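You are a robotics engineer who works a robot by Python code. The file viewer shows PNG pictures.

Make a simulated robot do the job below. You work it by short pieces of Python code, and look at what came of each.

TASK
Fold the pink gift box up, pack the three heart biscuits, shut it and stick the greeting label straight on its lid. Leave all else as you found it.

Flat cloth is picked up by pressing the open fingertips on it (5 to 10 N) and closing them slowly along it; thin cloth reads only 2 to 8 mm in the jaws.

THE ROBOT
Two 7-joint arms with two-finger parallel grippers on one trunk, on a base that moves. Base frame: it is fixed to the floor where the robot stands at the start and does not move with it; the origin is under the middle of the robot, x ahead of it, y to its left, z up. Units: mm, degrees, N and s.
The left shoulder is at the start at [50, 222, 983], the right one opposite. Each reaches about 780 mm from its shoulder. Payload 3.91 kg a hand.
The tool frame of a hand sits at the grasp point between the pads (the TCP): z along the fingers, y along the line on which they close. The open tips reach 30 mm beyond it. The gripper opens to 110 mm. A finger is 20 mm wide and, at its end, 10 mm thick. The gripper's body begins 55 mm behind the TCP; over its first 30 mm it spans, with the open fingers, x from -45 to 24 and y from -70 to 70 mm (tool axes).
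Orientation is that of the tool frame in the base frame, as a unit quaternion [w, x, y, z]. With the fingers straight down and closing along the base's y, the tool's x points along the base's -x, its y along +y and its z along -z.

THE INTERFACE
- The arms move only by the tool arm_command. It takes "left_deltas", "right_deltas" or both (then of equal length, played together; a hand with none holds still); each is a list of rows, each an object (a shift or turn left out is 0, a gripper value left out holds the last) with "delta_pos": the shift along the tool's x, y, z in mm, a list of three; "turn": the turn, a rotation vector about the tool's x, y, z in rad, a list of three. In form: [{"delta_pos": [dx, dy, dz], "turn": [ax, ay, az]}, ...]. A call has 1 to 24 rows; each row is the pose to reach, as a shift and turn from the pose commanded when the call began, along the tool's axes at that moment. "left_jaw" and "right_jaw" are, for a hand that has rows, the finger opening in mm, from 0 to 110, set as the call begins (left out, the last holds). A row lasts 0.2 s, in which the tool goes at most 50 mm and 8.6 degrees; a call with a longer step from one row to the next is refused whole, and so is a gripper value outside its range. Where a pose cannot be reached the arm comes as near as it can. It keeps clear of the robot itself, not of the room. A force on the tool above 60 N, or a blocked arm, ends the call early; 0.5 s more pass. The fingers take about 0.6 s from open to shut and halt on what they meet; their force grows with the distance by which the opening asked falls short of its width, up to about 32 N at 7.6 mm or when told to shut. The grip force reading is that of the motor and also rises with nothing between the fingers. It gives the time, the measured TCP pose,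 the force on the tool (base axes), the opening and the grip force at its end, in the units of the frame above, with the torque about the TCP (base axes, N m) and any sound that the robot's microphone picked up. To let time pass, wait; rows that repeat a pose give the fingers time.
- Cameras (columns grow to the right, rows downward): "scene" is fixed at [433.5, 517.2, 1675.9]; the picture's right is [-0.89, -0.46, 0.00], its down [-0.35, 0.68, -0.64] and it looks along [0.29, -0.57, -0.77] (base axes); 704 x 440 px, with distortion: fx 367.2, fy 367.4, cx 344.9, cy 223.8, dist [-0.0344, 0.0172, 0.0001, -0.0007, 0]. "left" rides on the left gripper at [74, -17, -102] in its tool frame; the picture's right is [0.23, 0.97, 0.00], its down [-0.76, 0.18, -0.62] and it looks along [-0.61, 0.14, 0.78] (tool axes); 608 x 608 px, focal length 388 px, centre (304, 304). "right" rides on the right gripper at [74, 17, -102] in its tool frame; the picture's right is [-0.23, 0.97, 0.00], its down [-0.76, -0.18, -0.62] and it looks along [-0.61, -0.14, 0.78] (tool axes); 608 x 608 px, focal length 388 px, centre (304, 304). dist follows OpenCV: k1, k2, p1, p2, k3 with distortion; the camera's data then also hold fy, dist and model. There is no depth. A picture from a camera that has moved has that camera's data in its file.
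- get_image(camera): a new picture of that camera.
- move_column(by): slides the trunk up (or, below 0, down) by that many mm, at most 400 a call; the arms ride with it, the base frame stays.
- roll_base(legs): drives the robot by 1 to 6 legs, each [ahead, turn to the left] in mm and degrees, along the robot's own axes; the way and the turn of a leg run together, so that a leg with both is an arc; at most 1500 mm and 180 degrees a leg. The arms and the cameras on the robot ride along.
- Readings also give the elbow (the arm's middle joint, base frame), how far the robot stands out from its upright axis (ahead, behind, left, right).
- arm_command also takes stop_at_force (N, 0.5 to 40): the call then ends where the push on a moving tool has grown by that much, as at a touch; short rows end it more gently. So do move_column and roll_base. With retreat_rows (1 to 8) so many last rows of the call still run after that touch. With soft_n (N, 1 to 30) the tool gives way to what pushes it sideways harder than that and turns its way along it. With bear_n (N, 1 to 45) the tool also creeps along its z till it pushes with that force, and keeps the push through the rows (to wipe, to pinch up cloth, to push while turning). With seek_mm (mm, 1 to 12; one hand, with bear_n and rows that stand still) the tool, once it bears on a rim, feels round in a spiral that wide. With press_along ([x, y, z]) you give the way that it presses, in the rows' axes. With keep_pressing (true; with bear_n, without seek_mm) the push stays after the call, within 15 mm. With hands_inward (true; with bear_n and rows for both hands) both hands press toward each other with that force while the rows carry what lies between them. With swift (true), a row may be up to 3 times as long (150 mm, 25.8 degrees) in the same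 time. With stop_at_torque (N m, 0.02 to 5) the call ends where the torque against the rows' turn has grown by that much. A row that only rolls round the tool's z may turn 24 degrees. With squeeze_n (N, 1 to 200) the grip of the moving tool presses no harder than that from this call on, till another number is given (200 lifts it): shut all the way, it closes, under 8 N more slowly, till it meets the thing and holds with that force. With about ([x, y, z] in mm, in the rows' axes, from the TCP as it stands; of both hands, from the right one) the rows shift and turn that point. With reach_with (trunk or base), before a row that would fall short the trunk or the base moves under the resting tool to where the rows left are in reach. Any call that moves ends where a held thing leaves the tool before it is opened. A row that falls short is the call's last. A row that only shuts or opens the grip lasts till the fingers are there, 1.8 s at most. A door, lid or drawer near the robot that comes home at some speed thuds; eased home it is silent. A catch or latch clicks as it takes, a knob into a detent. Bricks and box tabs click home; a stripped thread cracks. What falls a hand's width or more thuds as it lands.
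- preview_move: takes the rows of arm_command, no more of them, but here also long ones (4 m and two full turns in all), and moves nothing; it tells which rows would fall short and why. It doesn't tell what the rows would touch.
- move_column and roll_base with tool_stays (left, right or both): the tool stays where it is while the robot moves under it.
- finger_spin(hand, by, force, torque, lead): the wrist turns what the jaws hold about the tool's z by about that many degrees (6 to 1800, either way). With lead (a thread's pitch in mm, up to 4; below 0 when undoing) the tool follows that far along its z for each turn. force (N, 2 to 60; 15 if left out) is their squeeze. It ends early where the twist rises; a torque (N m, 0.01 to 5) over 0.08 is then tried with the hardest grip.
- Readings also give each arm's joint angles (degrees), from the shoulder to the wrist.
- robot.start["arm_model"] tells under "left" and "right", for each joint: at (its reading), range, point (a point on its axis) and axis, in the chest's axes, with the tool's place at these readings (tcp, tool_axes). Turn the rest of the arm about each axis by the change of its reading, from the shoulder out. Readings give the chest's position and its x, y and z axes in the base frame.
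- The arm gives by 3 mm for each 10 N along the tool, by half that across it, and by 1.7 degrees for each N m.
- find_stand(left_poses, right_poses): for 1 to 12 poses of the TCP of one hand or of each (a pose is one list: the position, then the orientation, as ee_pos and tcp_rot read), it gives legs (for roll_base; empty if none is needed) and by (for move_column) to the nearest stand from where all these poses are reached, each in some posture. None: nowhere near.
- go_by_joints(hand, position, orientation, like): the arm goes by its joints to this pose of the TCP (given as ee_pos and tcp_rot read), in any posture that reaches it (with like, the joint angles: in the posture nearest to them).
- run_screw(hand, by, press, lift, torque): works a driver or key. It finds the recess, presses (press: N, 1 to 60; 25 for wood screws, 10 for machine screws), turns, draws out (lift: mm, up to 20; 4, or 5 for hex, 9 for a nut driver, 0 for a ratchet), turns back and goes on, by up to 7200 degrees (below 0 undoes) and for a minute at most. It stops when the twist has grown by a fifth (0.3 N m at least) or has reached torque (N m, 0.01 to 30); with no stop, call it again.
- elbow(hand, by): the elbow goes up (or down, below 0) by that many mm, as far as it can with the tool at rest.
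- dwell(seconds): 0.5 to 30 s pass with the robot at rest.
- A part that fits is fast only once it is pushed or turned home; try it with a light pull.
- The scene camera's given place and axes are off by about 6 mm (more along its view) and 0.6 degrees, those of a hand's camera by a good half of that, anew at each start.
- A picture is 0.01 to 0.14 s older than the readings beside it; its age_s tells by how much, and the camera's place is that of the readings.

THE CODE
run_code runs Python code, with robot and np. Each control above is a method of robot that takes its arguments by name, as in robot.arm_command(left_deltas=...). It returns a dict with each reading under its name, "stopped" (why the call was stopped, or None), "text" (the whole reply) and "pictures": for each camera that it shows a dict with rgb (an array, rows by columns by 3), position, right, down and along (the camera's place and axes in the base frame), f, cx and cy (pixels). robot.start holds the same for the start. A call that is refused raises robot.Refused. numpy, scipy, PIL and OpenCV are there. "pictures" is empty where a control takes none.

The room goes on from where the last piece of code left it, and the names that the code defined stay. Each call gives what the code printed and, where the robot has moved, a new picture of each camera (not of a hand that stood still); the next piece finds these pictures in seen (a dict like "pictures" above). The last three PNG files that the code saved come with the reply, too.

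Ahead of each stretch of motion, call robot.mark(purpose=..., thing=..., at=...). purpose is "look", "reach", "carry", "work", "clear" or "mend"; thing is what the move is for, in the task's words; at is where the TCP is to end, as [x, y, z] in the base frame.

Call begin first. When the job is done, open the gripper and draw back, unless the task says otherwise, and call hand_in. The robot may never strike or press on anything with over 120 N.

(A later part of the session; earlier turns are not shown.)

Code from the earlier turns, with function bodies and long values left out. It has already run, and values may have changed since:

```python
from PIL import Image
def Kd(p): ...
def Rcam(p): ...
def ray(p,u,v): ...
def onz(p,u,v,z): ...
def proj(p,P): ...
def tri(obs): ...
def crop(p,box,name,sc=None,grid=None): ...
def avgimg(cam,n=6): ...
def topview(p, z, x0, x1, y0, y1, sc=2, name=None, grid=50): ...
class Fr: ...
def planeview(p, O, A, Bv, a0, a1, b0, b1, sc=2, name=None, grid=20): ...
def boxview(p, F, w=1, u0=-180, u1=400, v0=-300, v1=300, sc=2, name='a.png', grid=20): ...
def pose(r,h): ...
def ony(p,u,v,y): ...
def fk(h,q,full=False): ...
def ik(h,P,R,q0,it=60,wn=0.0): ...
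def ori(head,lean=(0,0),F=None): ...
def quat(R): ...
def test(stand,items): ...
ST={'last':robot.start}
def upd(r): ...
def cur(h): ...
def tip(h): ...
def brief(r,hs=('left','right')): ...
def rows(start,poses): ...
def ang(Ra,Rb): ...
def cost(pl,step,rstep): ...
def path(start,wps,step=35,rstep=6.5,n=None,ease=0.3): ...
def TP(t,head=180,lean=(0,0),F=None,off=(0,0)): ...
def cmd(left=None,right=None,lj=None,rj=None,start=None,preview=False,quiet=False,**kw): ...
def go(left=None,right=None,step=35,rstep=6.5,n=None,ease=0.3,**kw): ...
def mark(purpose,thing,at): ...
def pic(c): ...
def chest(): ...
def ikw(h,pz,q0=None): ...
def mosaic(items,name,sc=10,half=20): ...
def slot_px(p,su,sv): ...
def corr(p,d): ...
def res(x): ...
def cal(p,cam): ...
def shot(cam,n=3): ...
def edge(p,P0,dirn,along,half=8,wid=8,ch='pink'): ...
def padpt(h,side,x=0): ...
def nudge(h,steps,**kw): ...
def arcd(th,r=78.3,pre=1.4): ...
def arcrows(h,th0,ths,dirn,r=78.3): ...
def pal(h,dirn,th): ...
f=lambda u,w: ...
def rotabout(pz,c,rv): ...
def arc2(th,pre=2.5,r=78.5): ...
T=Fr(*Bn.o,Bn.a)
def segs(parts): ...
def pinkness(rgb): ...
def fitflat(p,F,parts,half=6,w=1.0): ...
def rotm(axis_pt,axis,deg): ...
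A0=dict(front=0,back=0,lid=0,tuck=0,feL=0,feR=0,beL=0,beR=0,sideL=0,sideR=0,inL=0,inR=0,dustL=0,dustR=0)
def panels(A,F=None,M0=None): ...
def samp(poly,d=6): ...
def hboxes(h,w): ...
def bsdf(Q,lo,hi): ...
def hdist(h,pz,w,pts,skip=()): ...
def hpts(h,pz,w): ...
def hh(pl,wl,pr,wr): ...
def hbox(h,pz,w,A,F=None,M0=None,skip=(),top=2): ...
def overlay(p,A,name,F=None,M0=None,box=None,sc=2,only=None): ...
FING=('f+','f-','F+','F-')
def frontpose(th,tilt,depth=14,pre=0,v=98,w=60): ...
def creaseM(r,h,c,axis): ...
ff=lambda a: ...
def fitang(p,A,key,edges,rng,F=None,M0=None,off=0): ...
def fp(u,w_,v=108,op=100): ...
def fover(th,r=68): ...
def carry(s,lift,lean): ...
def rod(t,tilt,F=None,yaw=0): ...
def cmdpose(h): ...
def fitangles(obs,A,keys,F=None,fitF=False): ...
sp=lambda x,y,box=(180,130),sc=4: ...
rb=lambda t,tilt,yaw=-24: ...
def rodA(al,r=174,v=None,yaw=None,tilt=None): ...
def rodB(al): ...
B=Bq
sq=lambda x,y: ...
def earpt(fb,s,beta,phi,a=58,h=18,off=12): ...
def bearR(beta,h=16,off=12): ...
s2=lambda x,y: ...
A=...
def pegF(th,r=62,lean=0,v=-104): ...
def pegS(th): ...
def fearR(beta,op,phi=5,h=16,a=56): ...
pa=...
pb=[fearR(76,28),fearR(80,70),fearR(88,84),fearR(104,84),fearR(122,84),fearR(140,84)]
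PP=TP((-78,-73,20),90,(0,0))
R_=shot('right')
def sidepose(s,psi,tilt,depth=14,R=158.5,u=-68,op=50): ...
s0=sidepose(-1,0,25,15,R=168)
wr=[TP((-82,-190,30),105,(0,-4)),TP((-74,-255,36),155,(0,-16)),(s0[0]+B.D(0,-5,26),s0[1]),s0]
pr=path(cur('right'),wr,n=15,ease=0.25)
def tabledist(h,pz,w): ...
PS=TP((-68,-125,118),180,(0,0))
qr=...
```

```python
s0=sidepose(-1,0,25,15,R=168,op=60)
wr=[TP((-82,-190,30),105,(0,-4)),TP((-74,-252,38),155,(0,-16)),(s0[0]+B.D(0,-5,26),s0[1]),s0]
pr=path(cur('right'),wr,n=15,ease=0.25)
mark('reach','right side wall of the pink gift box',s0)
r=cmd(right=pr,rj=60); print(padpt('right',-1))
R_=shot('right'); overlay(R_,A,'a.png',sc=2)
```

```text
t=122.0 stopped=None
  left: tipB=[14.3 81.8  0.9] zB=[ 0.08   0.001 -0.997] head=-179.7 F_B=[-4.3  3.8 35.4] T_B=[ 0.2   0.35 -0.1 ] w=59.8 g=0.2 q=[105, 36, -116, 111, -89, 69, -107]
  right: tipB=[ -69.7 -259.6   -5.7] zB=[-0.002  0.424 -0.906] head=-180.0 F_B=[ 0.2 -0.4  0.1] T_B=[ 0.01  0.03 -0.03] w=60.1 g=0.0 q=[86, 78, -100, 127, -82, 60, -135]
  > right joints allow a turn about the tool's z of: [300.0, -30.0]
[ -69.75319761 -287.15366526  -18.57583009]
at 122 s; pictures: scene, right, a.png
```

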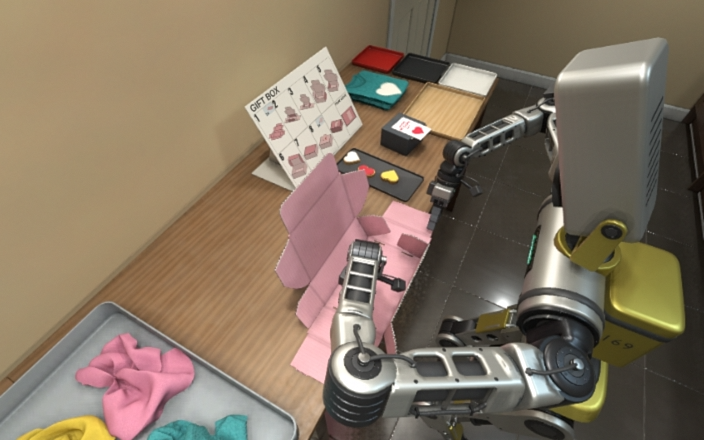

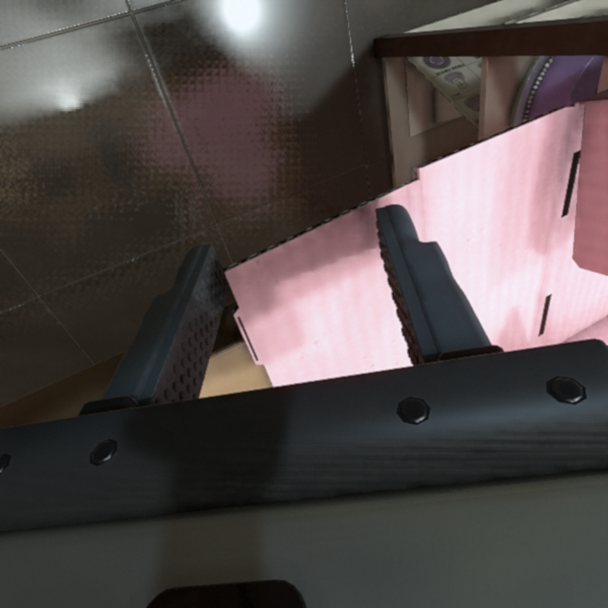

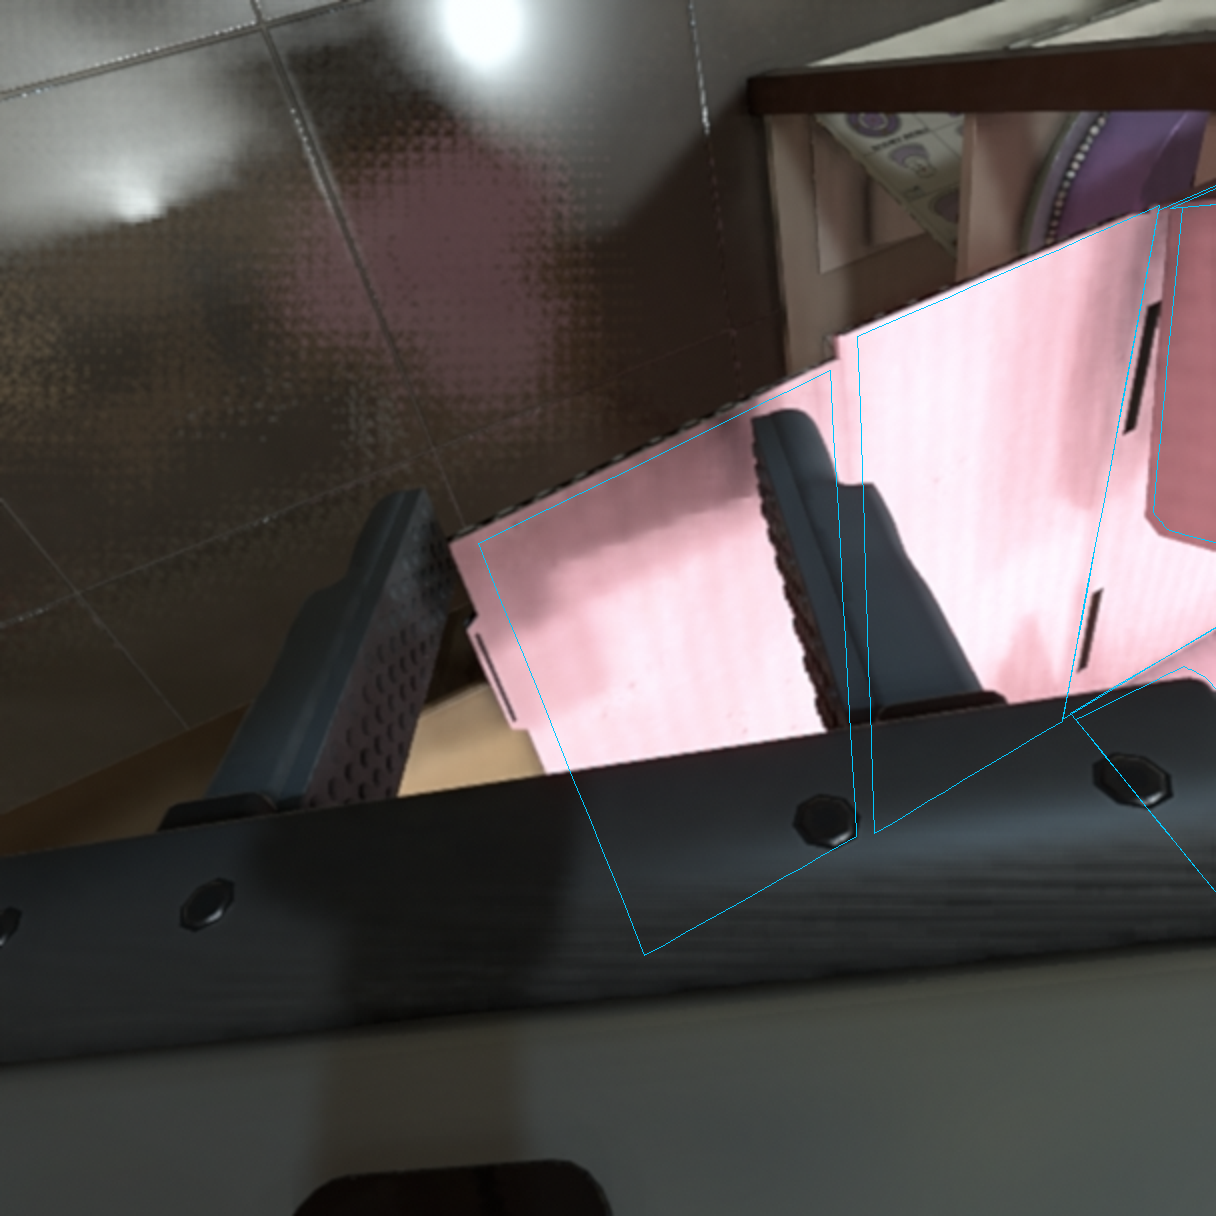

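```python
print(B.inv(onz(R_,224.5,270,853.2)).round(1),B.inv(onz(R_,417,168.5,853.2)).round(1),B.inv(onz(R_,565.5,216,853.2)).round(1))
S_=shot('scene'); Bq=fitflat(S_,B,['side'],half=8); print(B.inv(Bq.o),Bq.a-B.a)
```

```text
[ -77.1 -288.3    1.5] [ -83.4 -208.3    1.5] [ -26.5 -120.     1.5]
n 15 res 0.15 [593.8  43.5 851.7] -1.29
[-0.02174685 -3.50333458  0.        ] -0.2525016040899015
at 122 s; pictures: none, as the robot has not moved
```

```python
o=Bq.P(-1,0,0); B=Fr(o[0],o[1],851.7,Bq.a)
sp_=lambda psi,tl,dp,R=158.5: sidepose(-1,psi,tl,dp,R=R,u=-68,op=60)
pr=[sp_(1,25,16,161),sp_(5,25,16,160),sp_(11,25,16,159.5),sp_(19,25,16),sp_(28,25,16),sp_(38,24,17),sp_(48,22,18),sp_(57,19,20),sp_(65,14,24),sp_(72,8,30),sp_(77,3,35)]
mark('work','right side wall of the pink gift box',TP((-68,-125,118),180))
r=cmd(right=pr); print(padpt('right',-1))
R_=shot('right'); S_=shot('scene'); overlay(R_,{**A,'sideR':74,'inR':6},'a.png',sc=2); overlay(S_,{**A,'sideR':74,'inR':6},'b.png',box=(240,130,480,400),sc=4)
```

```text
t=124.6 stopped=None
  left: tipB=[15.  85.3  0.9] zB=[ 0.08   0.001 -0.997] head=-179.4 F_B=[-3.3  4.1 36. ] T_B=[ 0.22  0.38 -0.05] w=59.8 g=0.0 q=[104, 36, -116, 111, -89, 69, -107]
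  right: tipB=[ -67.4 -128.4  124.7] zB=[ 0.003  0.044 -0.999] head=-179.9 F_B=[-0.8 -1.3  1.2] T_B=[-0.01 -0.01 -0.07] w=60.3 g=0.3 q=[111, 35, -96, 122, -72, 84, -94]
  > right joints allow a turn about the tool's z of: [300.0, -80.0]
[ -67.31647104 -158.94956113  123.38463144]
at 125 s; pictures: scene, right, a.png, b.png
```

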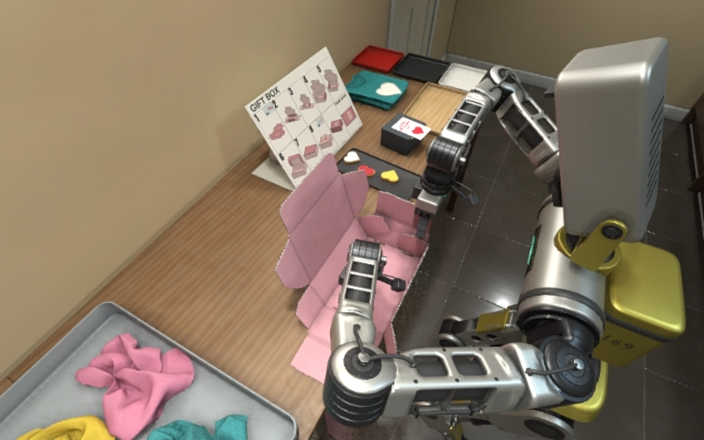

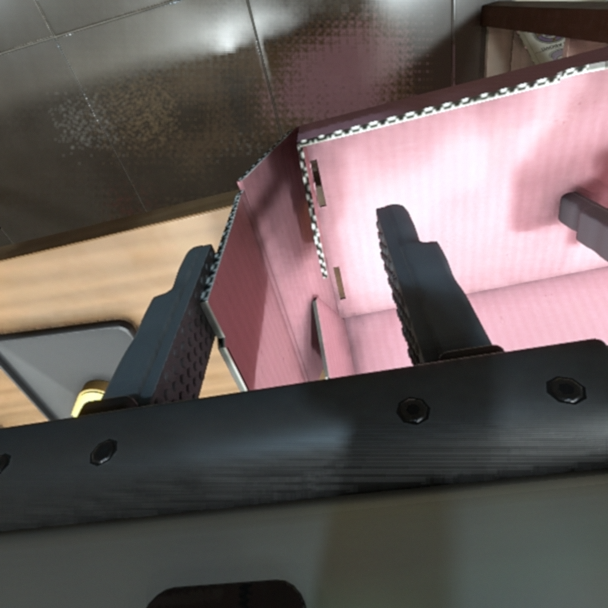

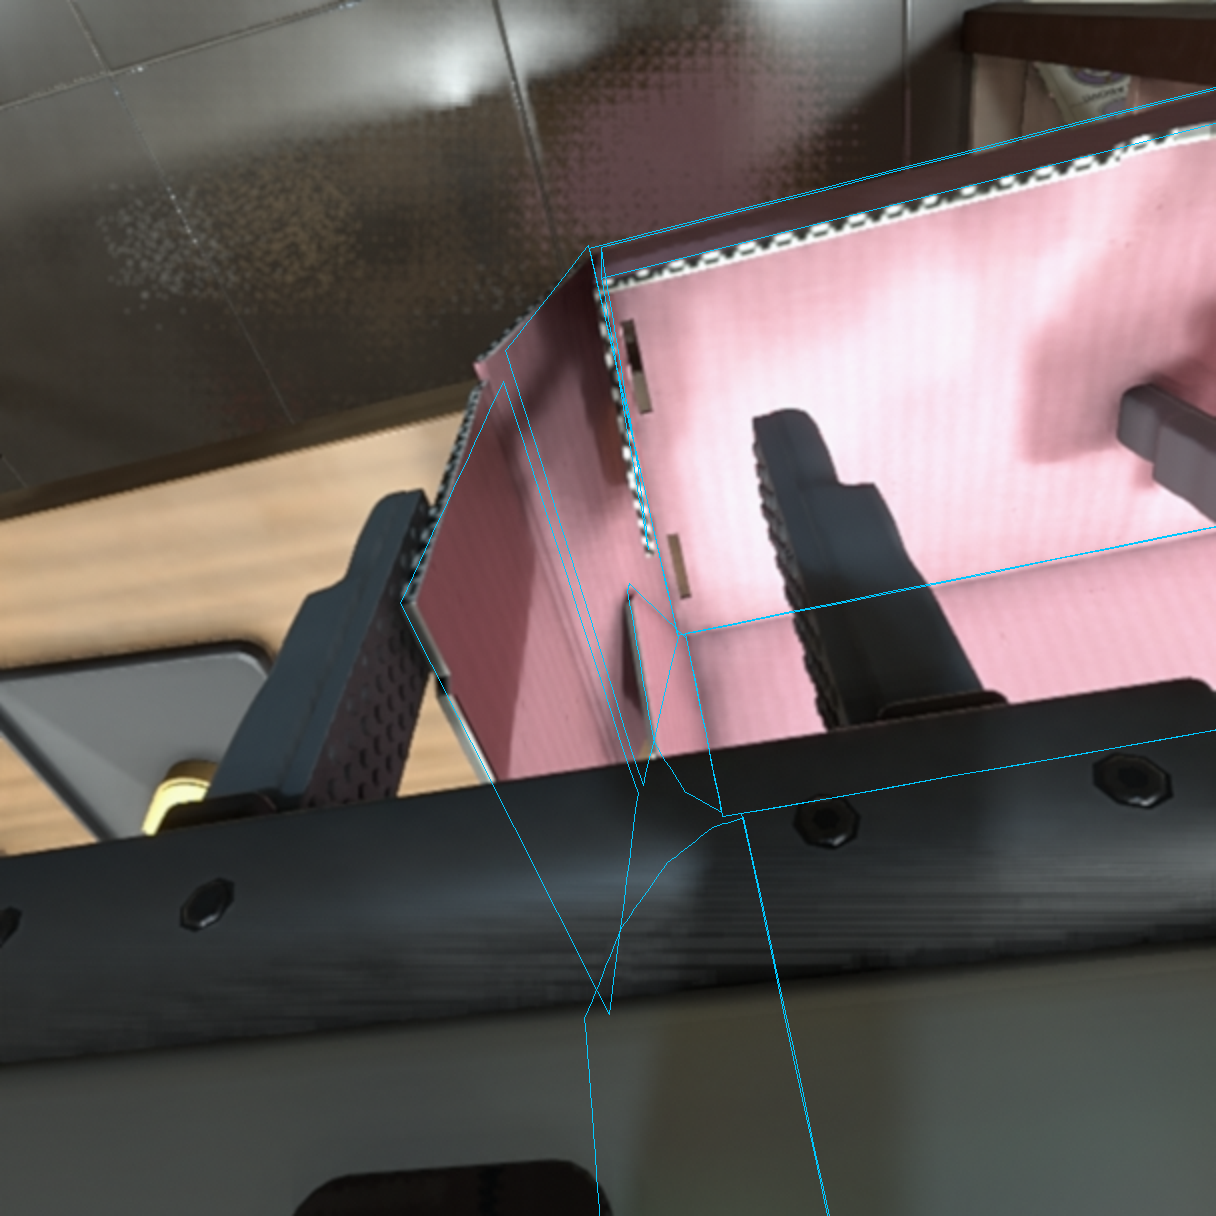

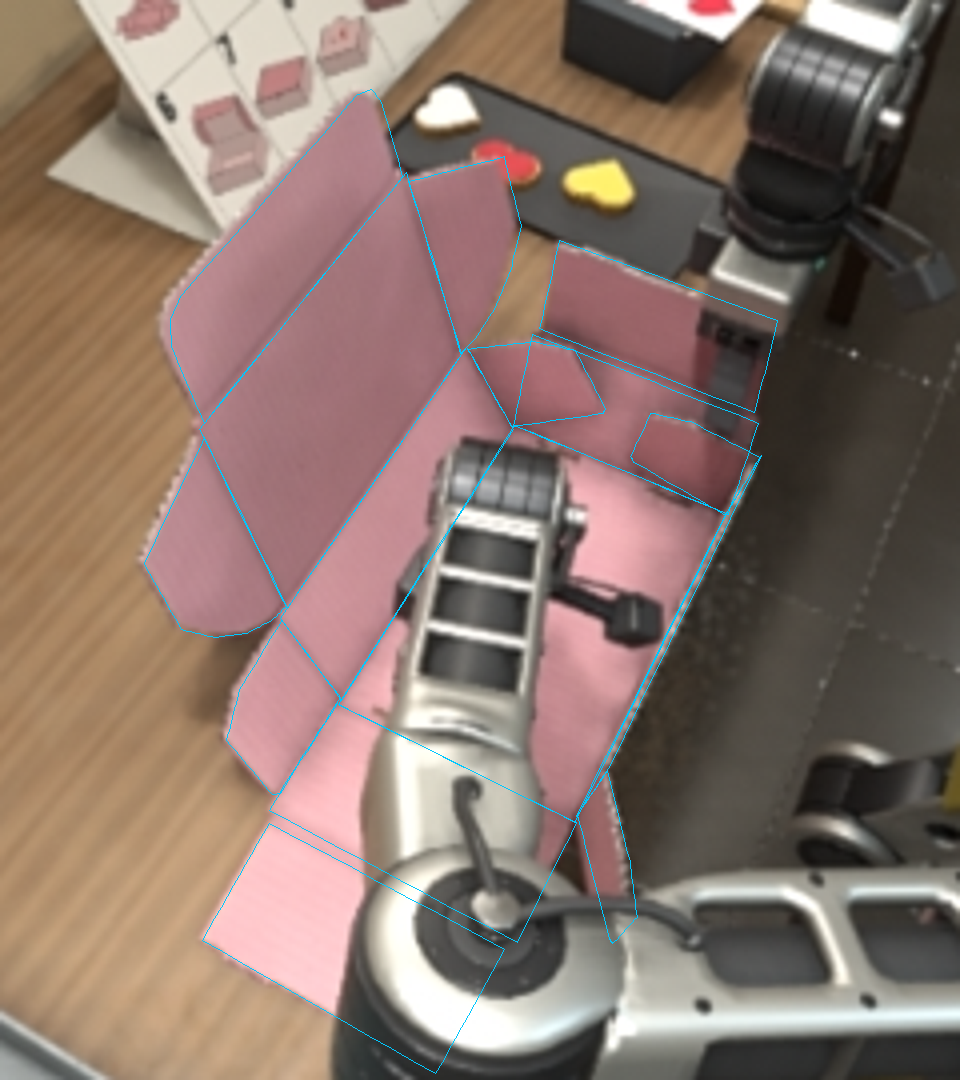

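```python
PS=TP((-66,-125.5,122),180,(0,0)); cS=B.P(-66,-123.5,83.3)
lean=lambda l: rotabout(PS,cS,B.D(-l,0,0))
print(hh(cur('left'),60,lean(27),3))
mark('work','right side wall of the pink gift box',lean(27))
r=cmd(right=[lean(l) for l in (2,7,11,16,22,27)],rj=0)
R_=shot('right'); S_=shot('scene'); overlay(R_,{**A,'sideR':90,'inR':27},'a.png',sc=2); overlay(S_,{**A,'sideR':90,'inR':27},'b.png',box=(240,130,480,400),sc=4)
```

```text
(np.float64(21.1), 'wrist')
t=126.2 stopped=None
  left: tipB=[15.  85.3  0.9] zB=[ 0.078  0.001 -0.997] head=-179.4 F_B=[-4.2  5.3 35.5] T_B=[ 0.11  0.37 -0.05] w=59.8 g=0.3 q=[105, 36, -116, 111, -89, 69, -107]
  right: tipB=[ -67.  -107.7  118.7] zB=[-0.003 -0.448 -0.894] head=179.8 F_B=[2.2 0.9 1. ] T_B=[ 0.11  0.   -0.11] w=2.4 g=31.7 q=[116, 8, -105, 105, -66, 100, -88]
  > right joints allow a turn about the tool's z of: [230.0, -90.0]
at 126 s; pictures: scene, right, a.png, b.png
```

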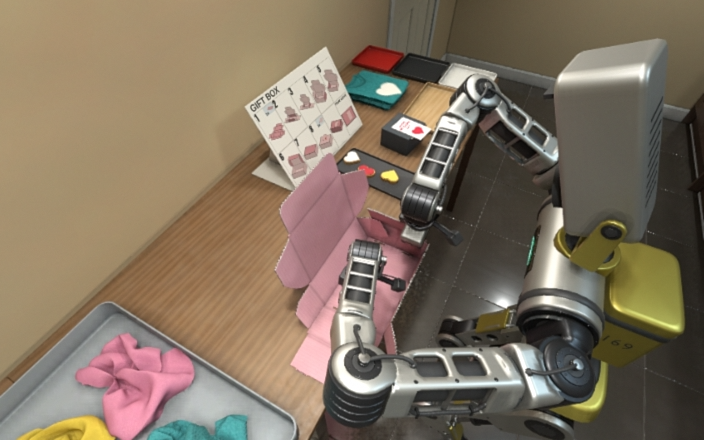

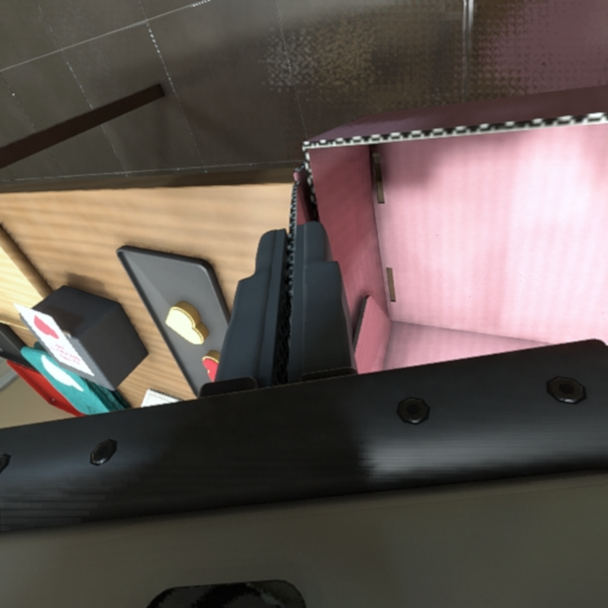

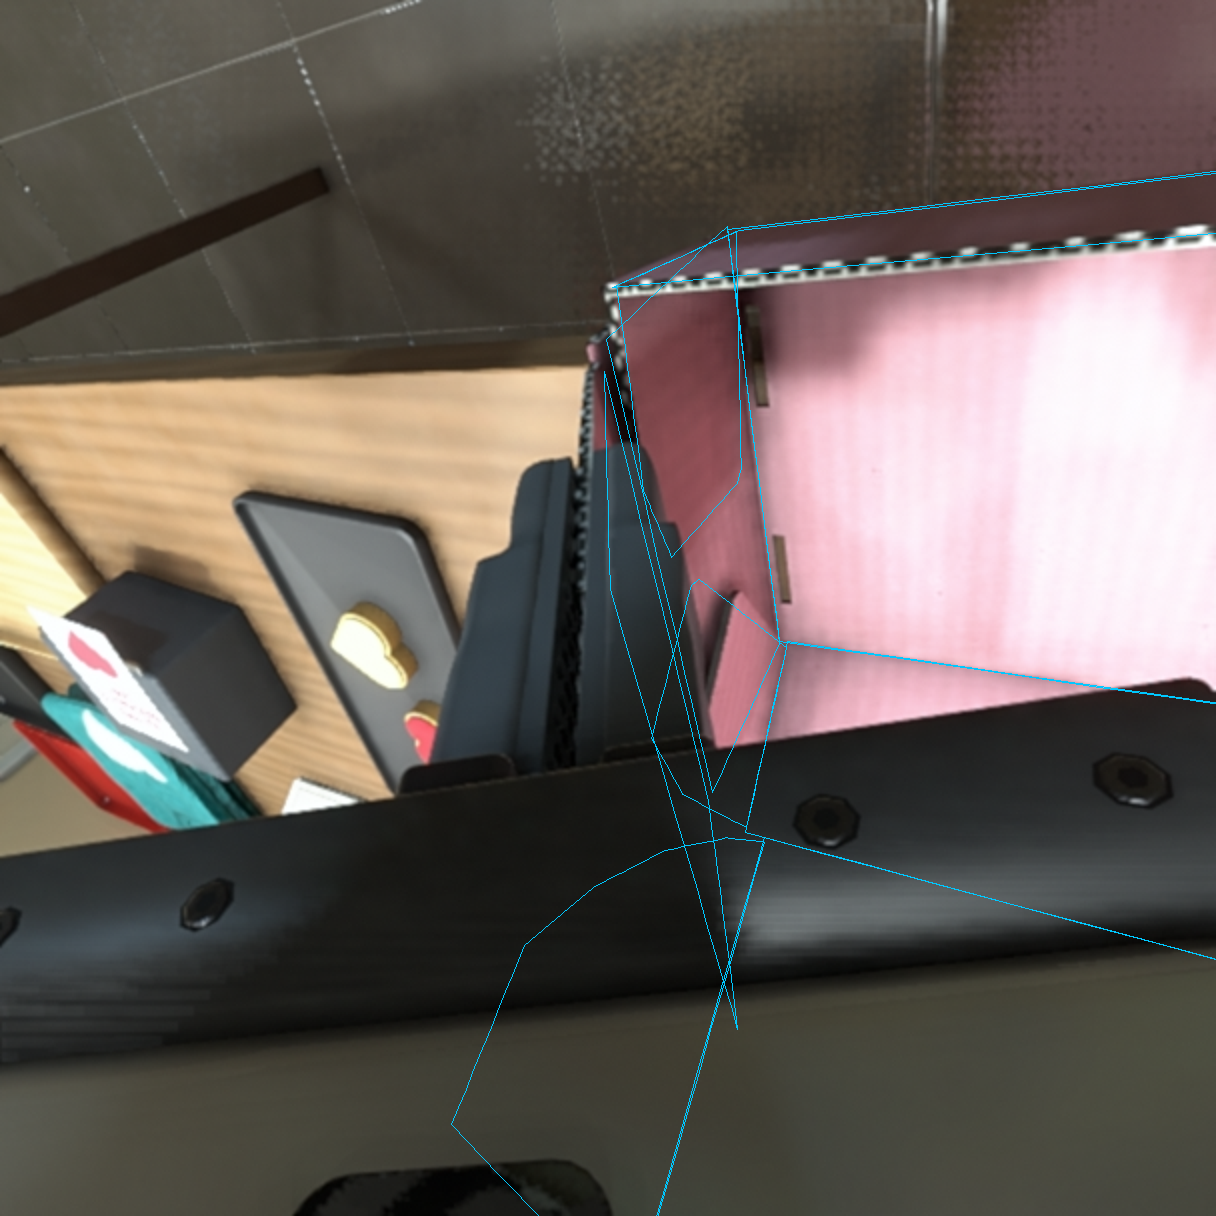

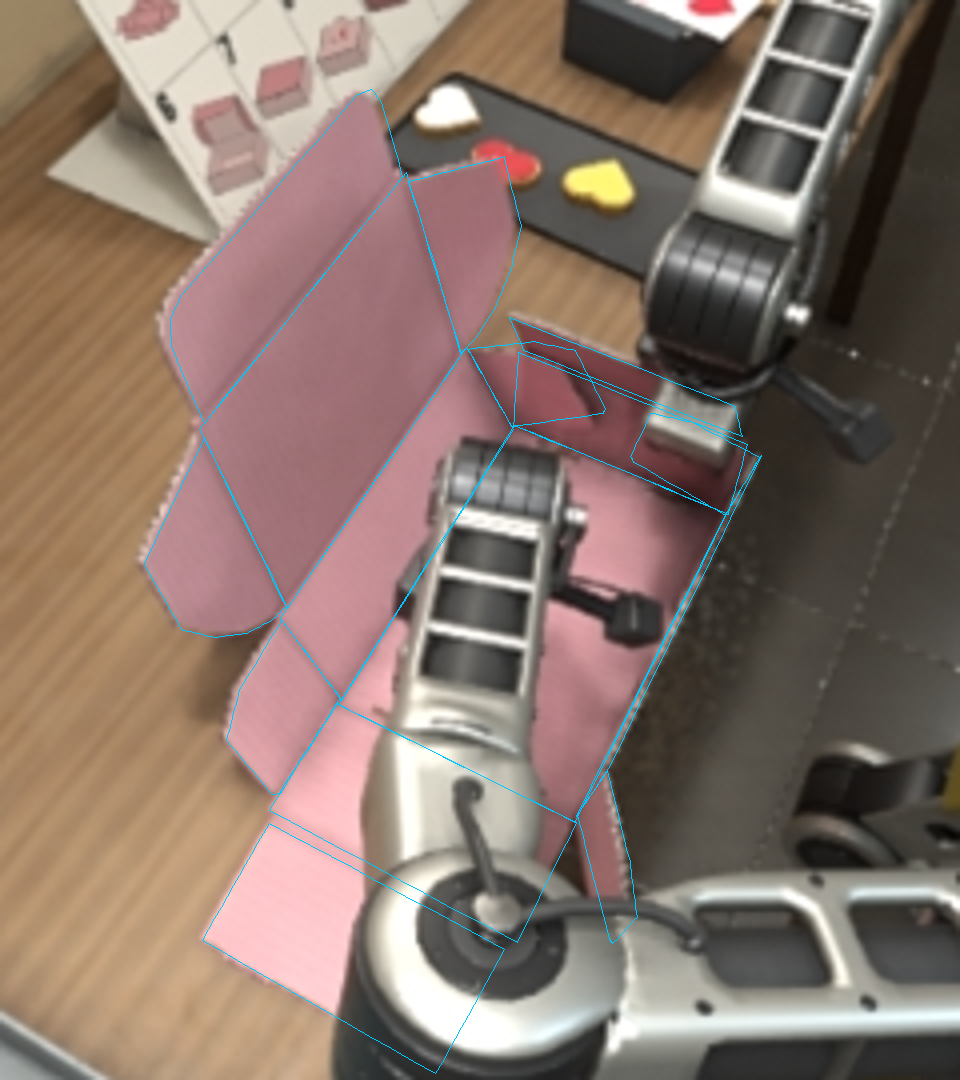

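```python
import inspect
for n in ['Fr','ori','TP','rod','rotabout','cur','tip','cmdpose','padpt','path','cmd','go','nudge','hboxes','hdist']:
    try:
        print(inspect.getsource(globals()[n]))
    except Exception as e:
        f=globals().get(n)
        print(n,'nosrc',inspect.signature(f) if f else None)
print(FING, A0)
S=shot('scene'); L=shot('left'); R_=shot('right')
crop(S,(150,60,560,380),'s.png',3); Image.fromarray(L['rgb'].astype(np.uint8)).resize((912,912)).save('l.png'); Image.fromarray(R_['rgb'].astype(np.uint8)).resize((912,912)).save('r.png')
brief(ST['last'])
```

```text
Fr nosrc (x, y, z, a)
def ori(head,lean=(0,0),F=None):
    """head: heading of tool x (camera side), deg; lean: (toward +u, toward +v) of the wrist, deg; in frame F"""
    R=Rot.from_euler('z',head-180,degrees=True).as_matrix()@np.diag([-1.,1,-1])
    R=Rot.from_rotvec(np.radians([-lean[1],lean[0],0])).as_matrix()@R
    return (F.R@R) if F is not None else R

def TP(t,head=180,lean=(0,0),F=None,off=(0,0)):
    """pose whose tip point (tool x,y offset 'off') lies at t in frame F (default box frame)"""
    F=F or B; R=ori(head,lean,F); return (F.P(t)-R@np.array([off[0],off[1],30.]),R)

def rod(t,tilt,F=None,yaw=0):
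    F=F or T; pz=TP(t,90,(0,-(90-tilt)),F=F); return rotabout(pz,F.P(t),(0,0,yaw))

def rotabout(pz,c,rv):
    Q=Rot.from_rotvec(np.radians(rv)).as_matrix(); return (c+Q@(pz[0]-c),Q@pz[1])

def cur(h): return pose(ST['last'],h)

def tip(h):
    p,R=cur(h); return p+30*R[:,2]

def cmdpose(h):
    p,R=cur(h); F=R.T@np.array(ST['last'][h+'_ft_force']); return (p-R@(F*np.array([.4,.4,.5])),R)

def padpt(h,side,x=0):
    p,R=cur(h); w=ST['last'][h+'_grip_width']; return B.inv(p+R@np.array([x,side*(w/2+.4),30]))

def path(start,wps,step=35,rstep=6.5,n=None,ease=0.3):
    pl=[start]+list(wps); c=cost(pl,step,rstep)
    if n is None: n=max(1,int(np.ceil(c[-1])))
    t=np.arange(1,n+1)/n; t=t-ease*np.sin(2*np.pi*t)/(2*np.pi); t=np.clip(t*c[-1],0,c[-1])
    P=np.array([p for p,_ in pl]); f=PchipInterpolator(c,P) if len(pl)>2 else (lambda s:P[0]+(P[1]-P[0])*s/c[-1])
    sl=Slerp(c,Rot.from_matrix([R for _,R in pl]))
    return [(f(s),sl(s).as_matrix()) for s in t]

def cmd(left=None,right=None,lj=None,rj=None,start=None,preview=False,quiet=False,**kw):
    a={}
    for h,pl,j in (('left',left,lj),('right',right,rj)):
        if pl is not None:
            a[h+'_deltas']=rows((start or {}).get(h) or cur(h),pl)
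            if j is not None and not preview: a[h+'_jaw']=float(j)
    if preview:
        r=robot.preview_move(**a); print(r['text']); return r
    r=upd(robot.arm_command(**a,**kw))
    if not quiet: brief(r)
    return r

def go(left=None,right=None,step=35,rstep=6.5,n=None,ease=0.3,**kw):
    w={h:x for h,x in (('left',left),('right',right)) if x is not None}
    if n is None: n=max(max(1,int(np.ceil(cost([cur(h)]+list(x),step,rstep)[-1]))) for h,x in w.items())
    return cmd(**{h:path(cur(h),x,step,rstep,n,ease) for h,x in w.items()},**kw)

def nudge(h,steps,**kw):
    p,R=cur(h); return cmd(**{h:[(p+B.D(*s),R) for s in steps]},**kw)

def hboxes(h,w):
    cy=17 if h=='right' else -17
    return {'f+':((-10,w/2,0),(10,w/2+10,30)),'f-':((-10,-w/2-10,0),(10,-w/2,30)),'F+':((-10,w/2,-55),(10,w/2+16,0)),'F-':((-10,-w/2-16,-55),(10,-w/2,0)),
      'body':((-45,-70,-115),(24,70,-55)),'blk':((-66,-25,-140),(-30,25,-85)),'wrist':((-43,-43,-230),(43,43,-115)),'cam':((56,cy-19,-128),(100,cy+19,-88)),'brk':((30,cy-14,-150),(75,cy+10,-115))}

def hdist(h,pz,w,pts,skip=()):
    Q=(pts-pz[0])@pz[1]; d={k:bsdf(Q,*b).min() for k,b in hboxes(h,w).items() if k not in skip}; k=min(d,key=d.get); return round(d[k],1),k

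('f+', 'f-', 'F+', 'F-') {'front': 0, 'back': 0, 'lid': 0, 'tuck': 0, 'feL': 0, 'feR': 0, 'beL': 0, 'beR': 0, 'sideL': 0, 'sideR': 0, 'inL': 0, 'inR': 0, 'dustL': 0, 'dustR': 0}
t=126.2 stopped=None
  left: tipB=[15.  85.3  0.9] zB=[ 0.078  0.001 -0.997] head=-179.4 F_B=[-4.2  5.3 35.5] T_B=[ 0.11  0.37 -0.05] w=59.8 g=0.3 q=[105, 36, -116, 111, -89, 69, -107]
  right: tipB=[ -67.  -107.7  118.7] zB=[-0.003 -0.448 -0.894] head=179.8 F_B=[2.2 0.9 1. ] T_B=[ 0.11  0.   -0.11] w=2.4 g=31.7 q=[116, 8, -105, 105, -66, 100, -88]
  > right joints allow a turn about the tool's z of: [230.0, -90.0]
at 126 s; pictures: s.png, l.png, r.png
```

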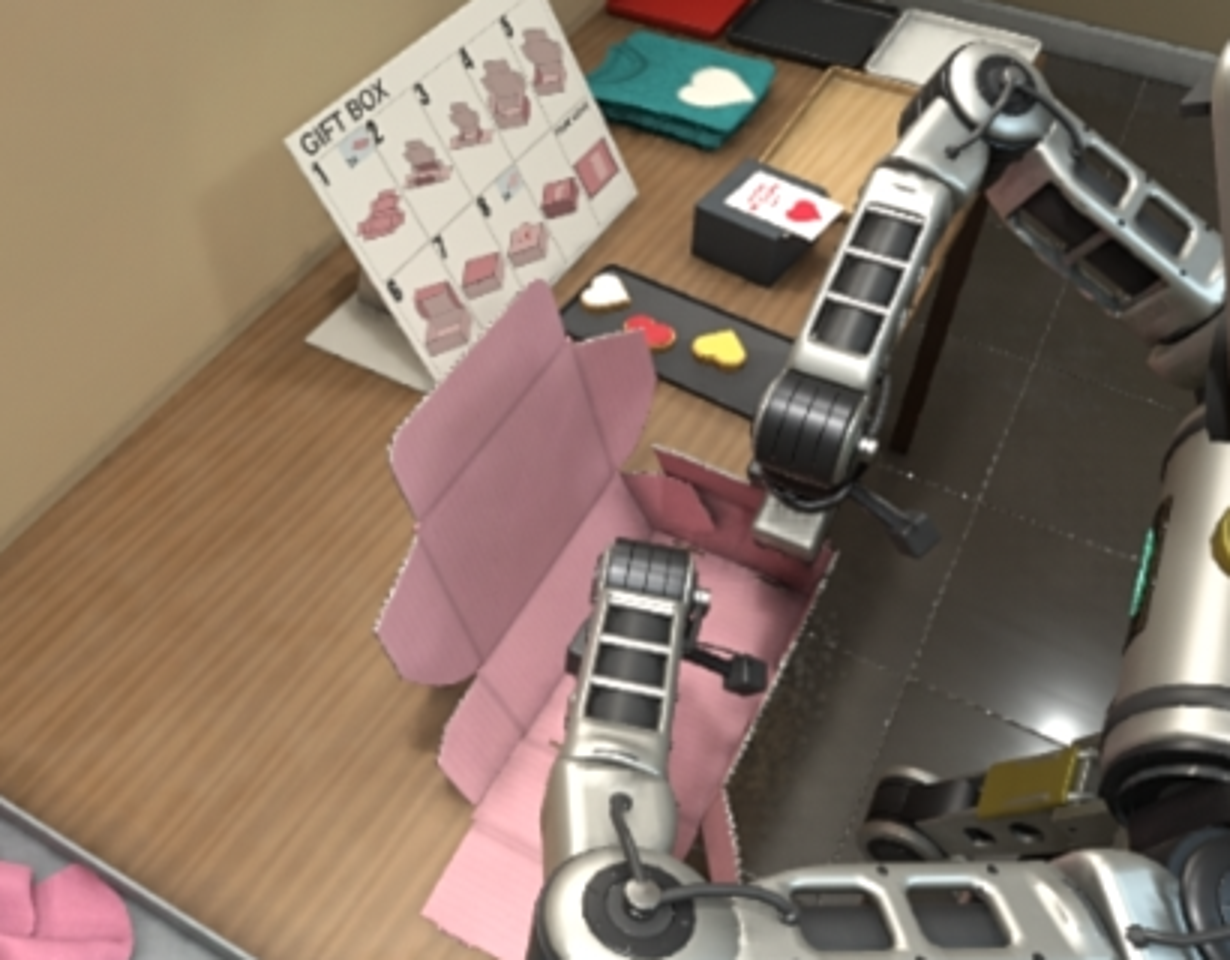

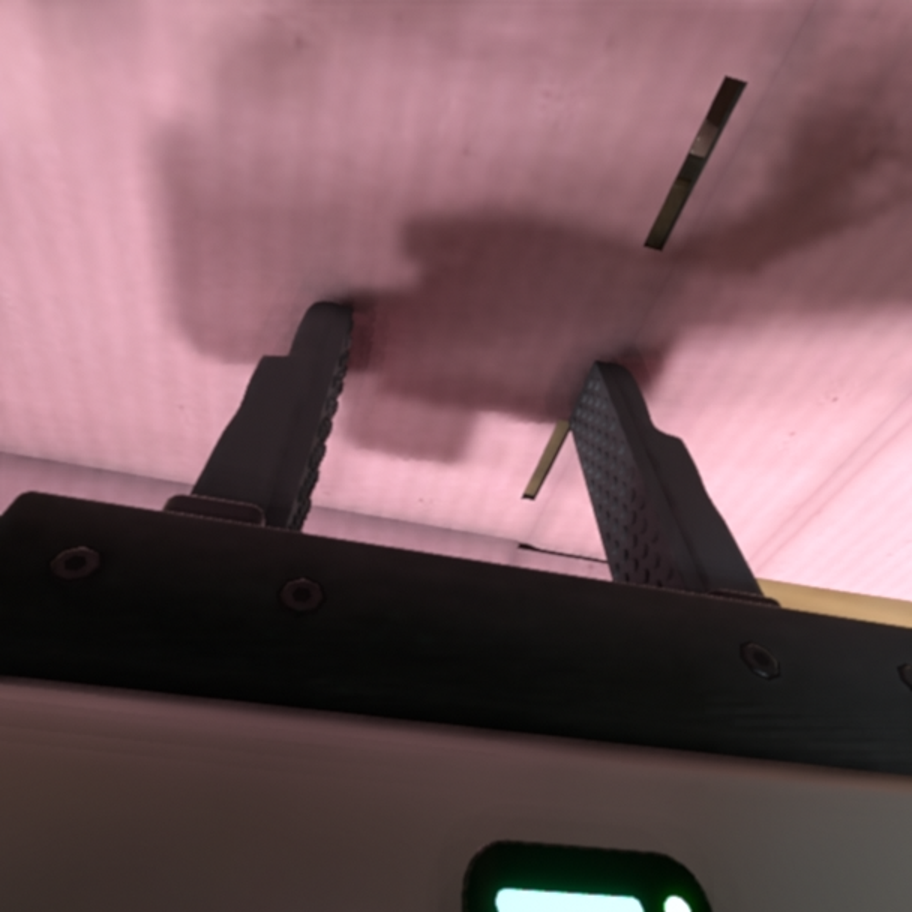

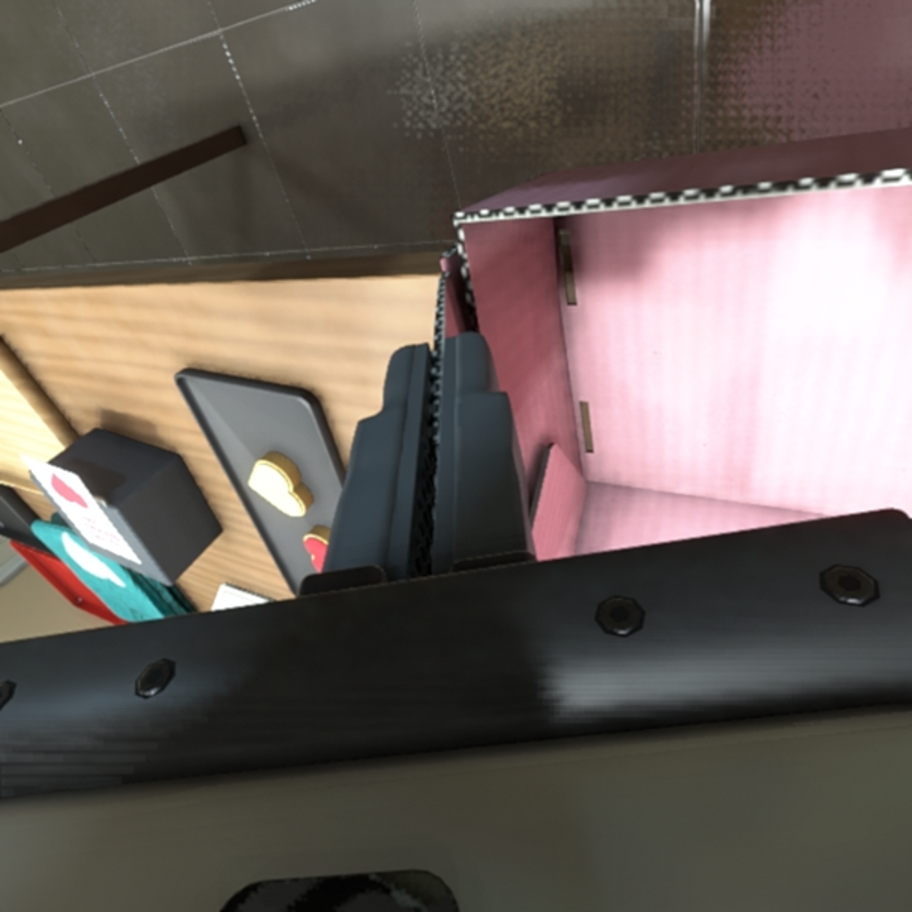

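```python
A.update(sideR=89,inR=27)
overlay(S,A,'s.png',box=(250,140,440,380),sc=5)
print('spine M',creaseM(ST['last'],'right',(-66,-123.5,83.3),(1,0,0)))
cB=B.P(79.5,0,1.5)
def earG(phi,vt=145,ht=33,lam=50,back=0):
    pz=TP((81,vt+back*np.sin(np.radians(lam)),ht+back*np.cos(np.radians(lam))),270,(0,lam))
    return rotabout(pz,cB,B.D(0,phi,0))
for ph in (29,18,7):
    pz=earG(ph); print(ph,B.inv(pz[0]+30*pz[1][:,2]).round(1),hbox('left',pz,30,{**A,'back':90-ph},skip=FING,top=3),tabledist('left',pz,30),ikw('left',pz))
print(robot.start['arm_model']['left'].keys() if isinstance(robot.start['arm_model']['left'],dict) else robot.start['arm_model']['left'])
print(robot.start['arm_model']['left'])
```

```text
spine M 0.08
29 [ 96.1 145.   28.3] dustL/cam:21.5 beL/body:29.8 inL/body:54.9 10.9 (array([ 81.68192839,  38.15660587, -98.30467145,  49.49611627,
       -32.15581218,  91.54495757, -72.62649661]), np.float64(2.1268859807002749e-13), np.float64(2.3110594027702592e-14))
18 [ 90.7 145.   31. ] dustL/cam:21.7 beL/body:29.8 inL/body:54.4 17.4 (array([ 81.14383199,  46.42979956, -94.00644198,  64.16850681,
       -37.73913628,  80.91337323, -75.08025693]), np.float64(1.9895196601282805e-13), np.float64(2.3632700844948738e-14))
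7 [ 84.8 145.   32.6] dustL/cam:22.0 beL/body:29.9 inL/body:53.7 23.3 (array([ 80.22150826,  53.41163556, -91.72999805,  76.14893418,
       -41.8340992 ,  70.89108482, -78.87237167]), np.float64(2.898457019905882e-13), np.float64(3.9372997970750265e-14))
dict_keys(['at', 'range', 'point', 'axis', 'slides', 'tcp', 'tool_axes'])
{'at': [130.64, -2.19, -105.66, 32.5, -53.15, 115.16, -142.62], 'range': [[-66.0, 170.0], [-23.0, 147.0], [-147.0, 147.0], [2.0, 144.0], [-164.0, 164.0], [-115.0, 115.0], [-172.0, 172.0]], 'point': [[50.0, 157.8, 0.0], [50.0, 222.2, 0.0], [117.7, 218.8, 58.1], [278.6, 191.6, 189.1], [350.5, 156.8, 239.2], [491.3, 49.2, 322.6], [491.4, 49.2, 267.6]], 'axis': [[0.0, -1.0, 0.0], [-0.6513, 0.0, 0.7588], [-0.7583, 0.0383, -0.6508], [0.6349, 0.2698, -0.7239], [-0.719, 0.5492, -0.4259], [0.607, 0.7947, 0.0001], [-0.0007, 0.0004, 1.0]], 'slides': [False, False, False, False, False, False, False], 'tcp': [491.5, 49.2, 132.6], 'tool_axes': [[-1.0, -0.0001, -0.0007], [-0.0001, 1.0, -0.0004], [0.0007, -0.0004, -1.0]]}
at 126 s; pictures: s.png
```

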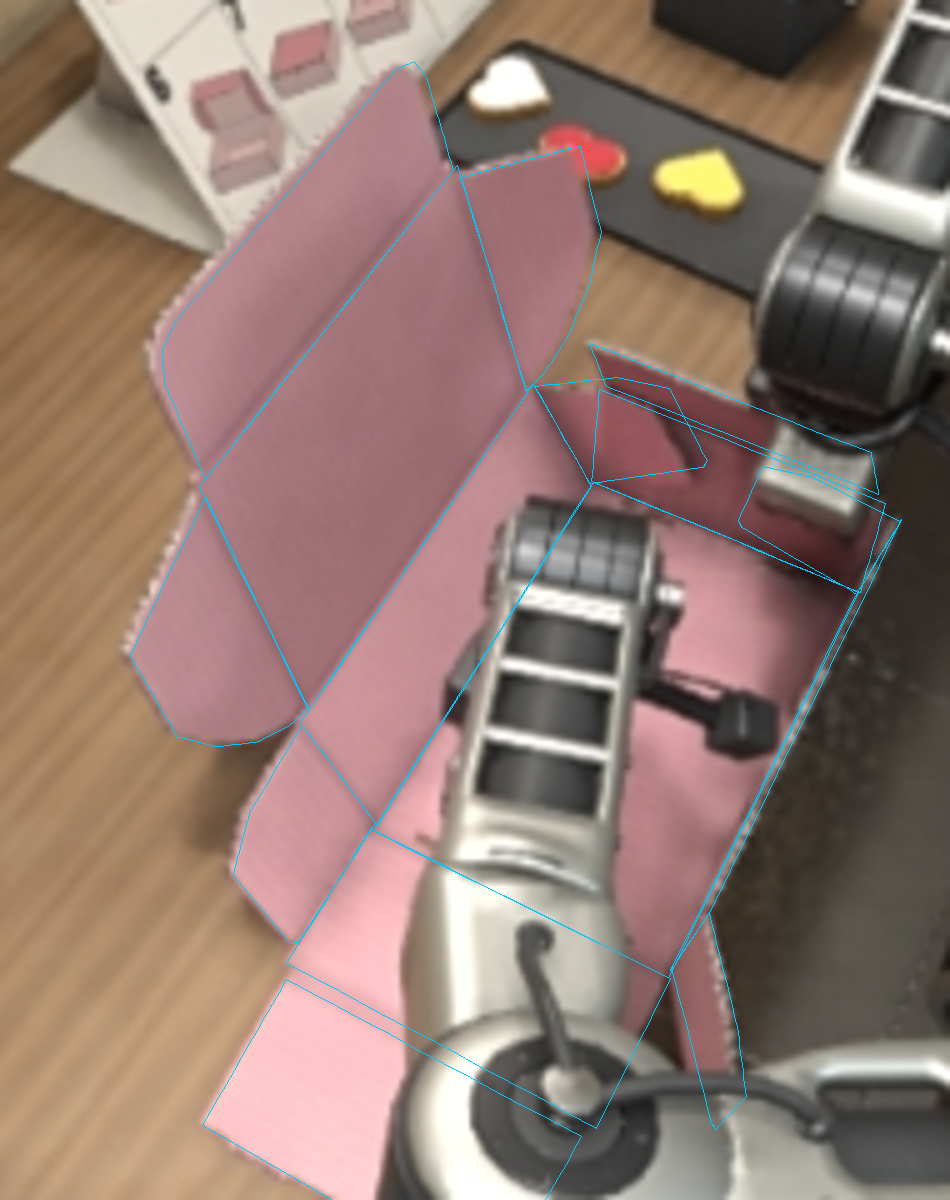

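```python
A.update(beR=90,feR=90,feL=-36)
w1=TP((17,88,22),184,(-3,3))
w2=TP((45,140,70),220,(8,25))
w3=TP((100,200,85),255,(22,45))
w4=earG(29,back=72)
w5=earG(29,back=55)
st=cmdpose('left')
pl=path(st,[w1,w2,w3,w4,w5],step=35,rstep=7)
print(len(pl))
q=None
for pz in pl:
    q,e1,e2=ikw('left',pz,q)
    print(B.inv(pz[0]+30*pz[1][:,2]).round(0),hbox('left',pz,50,A,top=3),tabledist('left',pz,50),hh(pz,50,cur('right'),3),q.round(0),round(e1,1))
cmd(left=pl,start={'left':st},preview=True);
```

```text
19
[17. 86. 10.] base/f+:8.5 sideL/f+:9.1 front/cam:44.9 9.8 (np.float64(27.6), 'wrist') [  94.   40. -101.  111.  -93.   78. -108.] 0.0
[17. 89. 25.] base/f+:22.7 sideL/f+:22.7 lid/blk:56.7 24.1 (np.float64(30.3), 'body') [  94.   42.  -98.  110.  -90.   80. -108.] 0.0
[18. 94. 35.] sideL/f+:31.2 base/f+:31.6 lid/blk:52.7 32.5 (np.float64(37.6), 'wrist') [  94.   44.  -96.  109.  -86.   80. -107.] 0.0
[ 20. 100.  44.] sideL/f+:38.4 base/f+:39.7 lid/blk:47.5 39.7 (np.float64(46.1), 'cam') [  94.   45.  -95.  107.  -82.   81. -106.] 0.0
[ 24. 108.  52.] dustL/blk:40.9 lid/body:41.8 sideL/f+:44.7 46.1 (np.float64(52.6), 'cam') [  94.   47.  -94.  104.  -78.   81. -106.] 0.0
[ 29. 117.  59.] lid/body:30.6 dustL/blk:33.1 tuck/body:47.4 51.5 (np.float64(59.9), 'cam') [  93.   49.  -93.  101.  -74.   81. -105.] 0.0
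[ 36. 128.  65.] dustL/body:18.3 lid/body:20.2 tuck/body:46.9 55.8 (np.float64(71.0), 'cam') [  92.   51.  -91.   97.  -70.   81. -104.] 0.0
[ 44. 138.  69.] dustL/body:5.8 lid/body:31.7 back/f-:41.7 59.0 (np.float64(90.4), 'cam') [  91.   52.  -90.   93.  -65.   82. -103.] 0.0
[ 52. 151.  73.] dustL/body:-7.0 beL/f-:33.1 back/f-:36.0 63.0 (np.float64(117.3), 'cam') [  91.   52.  -91.   86.  -60.   84. -103.] 0.0
[ 63. 167.  76.] dustL/body:-5.0 beL/f-:21.9 back/f-:39.2 67.7 (np.float64(152.3), 'cam') [  92.   50.  -94.   77.  -53.   88. -103.] 0.0
[ 76. 182.  79.] dustL/body:1.5 beL/f-:13.0 back/f-:45.6 72.7 (np.float64(186.9), 'cam') [  93.   47.  -98.   67.  -47.   92. -104.] 0.0
[ 88. 194.  82.] dustL/F-:17.8 beL/f-:18.5 back/f-:56.0 75.5 (np.float64(215.4), 'cam') [  94.   43. -103.   56.  -40.   96. -104.] 0.0
[ 97. 199.  84.] dustL/f-:23.8 beL/f-:24.2 back/f-:64.7 74.3 (np.float64(235.8), 'f+') [  93.   40. -106.   47.  -34.  100. -102.] 0.0
[103. 200.  85.] beL/f-:27.2 dustL/f-:28.1 back/f-:68.9 72.0 (np.float64(235.4), 'f+') [  92.   37. -107.   40.  -30.  103.  -98.] 0.0
[109. 201.  83.] beL/f-:29.2 dustL/f-:32.8 back/f-:72.3 67.5 (np.float64(235.8), 'f+') [  91.   35. -108.   35.  -28.  105.  -94.] 0.0
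[114. 201.  80.] beL/f-:30.3 dustL/f-:38.9 back/f-:74.4 61.8 (np.float64(236.9), 'f+') [  90.   33. -108.   31.  -27.  106.  -90.] 0.0
[117. 201.  76.] beL/f-:30.5 dustL/f-:45.2 back/f-:76.2 55.4 (np.float64(238.2), 'f+') [  88.   31. -108.   27.  -26.  107.  -86.] 0.0
[118. 200.  70.] beL/f-:30.3 dustL/f+:44.2 sideL/f-:76.4 48.5 (np.float64(239.4), 'f+') [  87.   31. -108.   26.  -25.  108.  -82.] 0.0
[113. 187.  59.] beL/f+:25.0 dustL/f+:43.4 sideL/f-:64.6 37.0 (np.float64(230.7), 'f+') [  86.   34. -105.   34.  -27.  103.  -78.] 0.0
every row is in reach
at 126 s; pictures: scene
```

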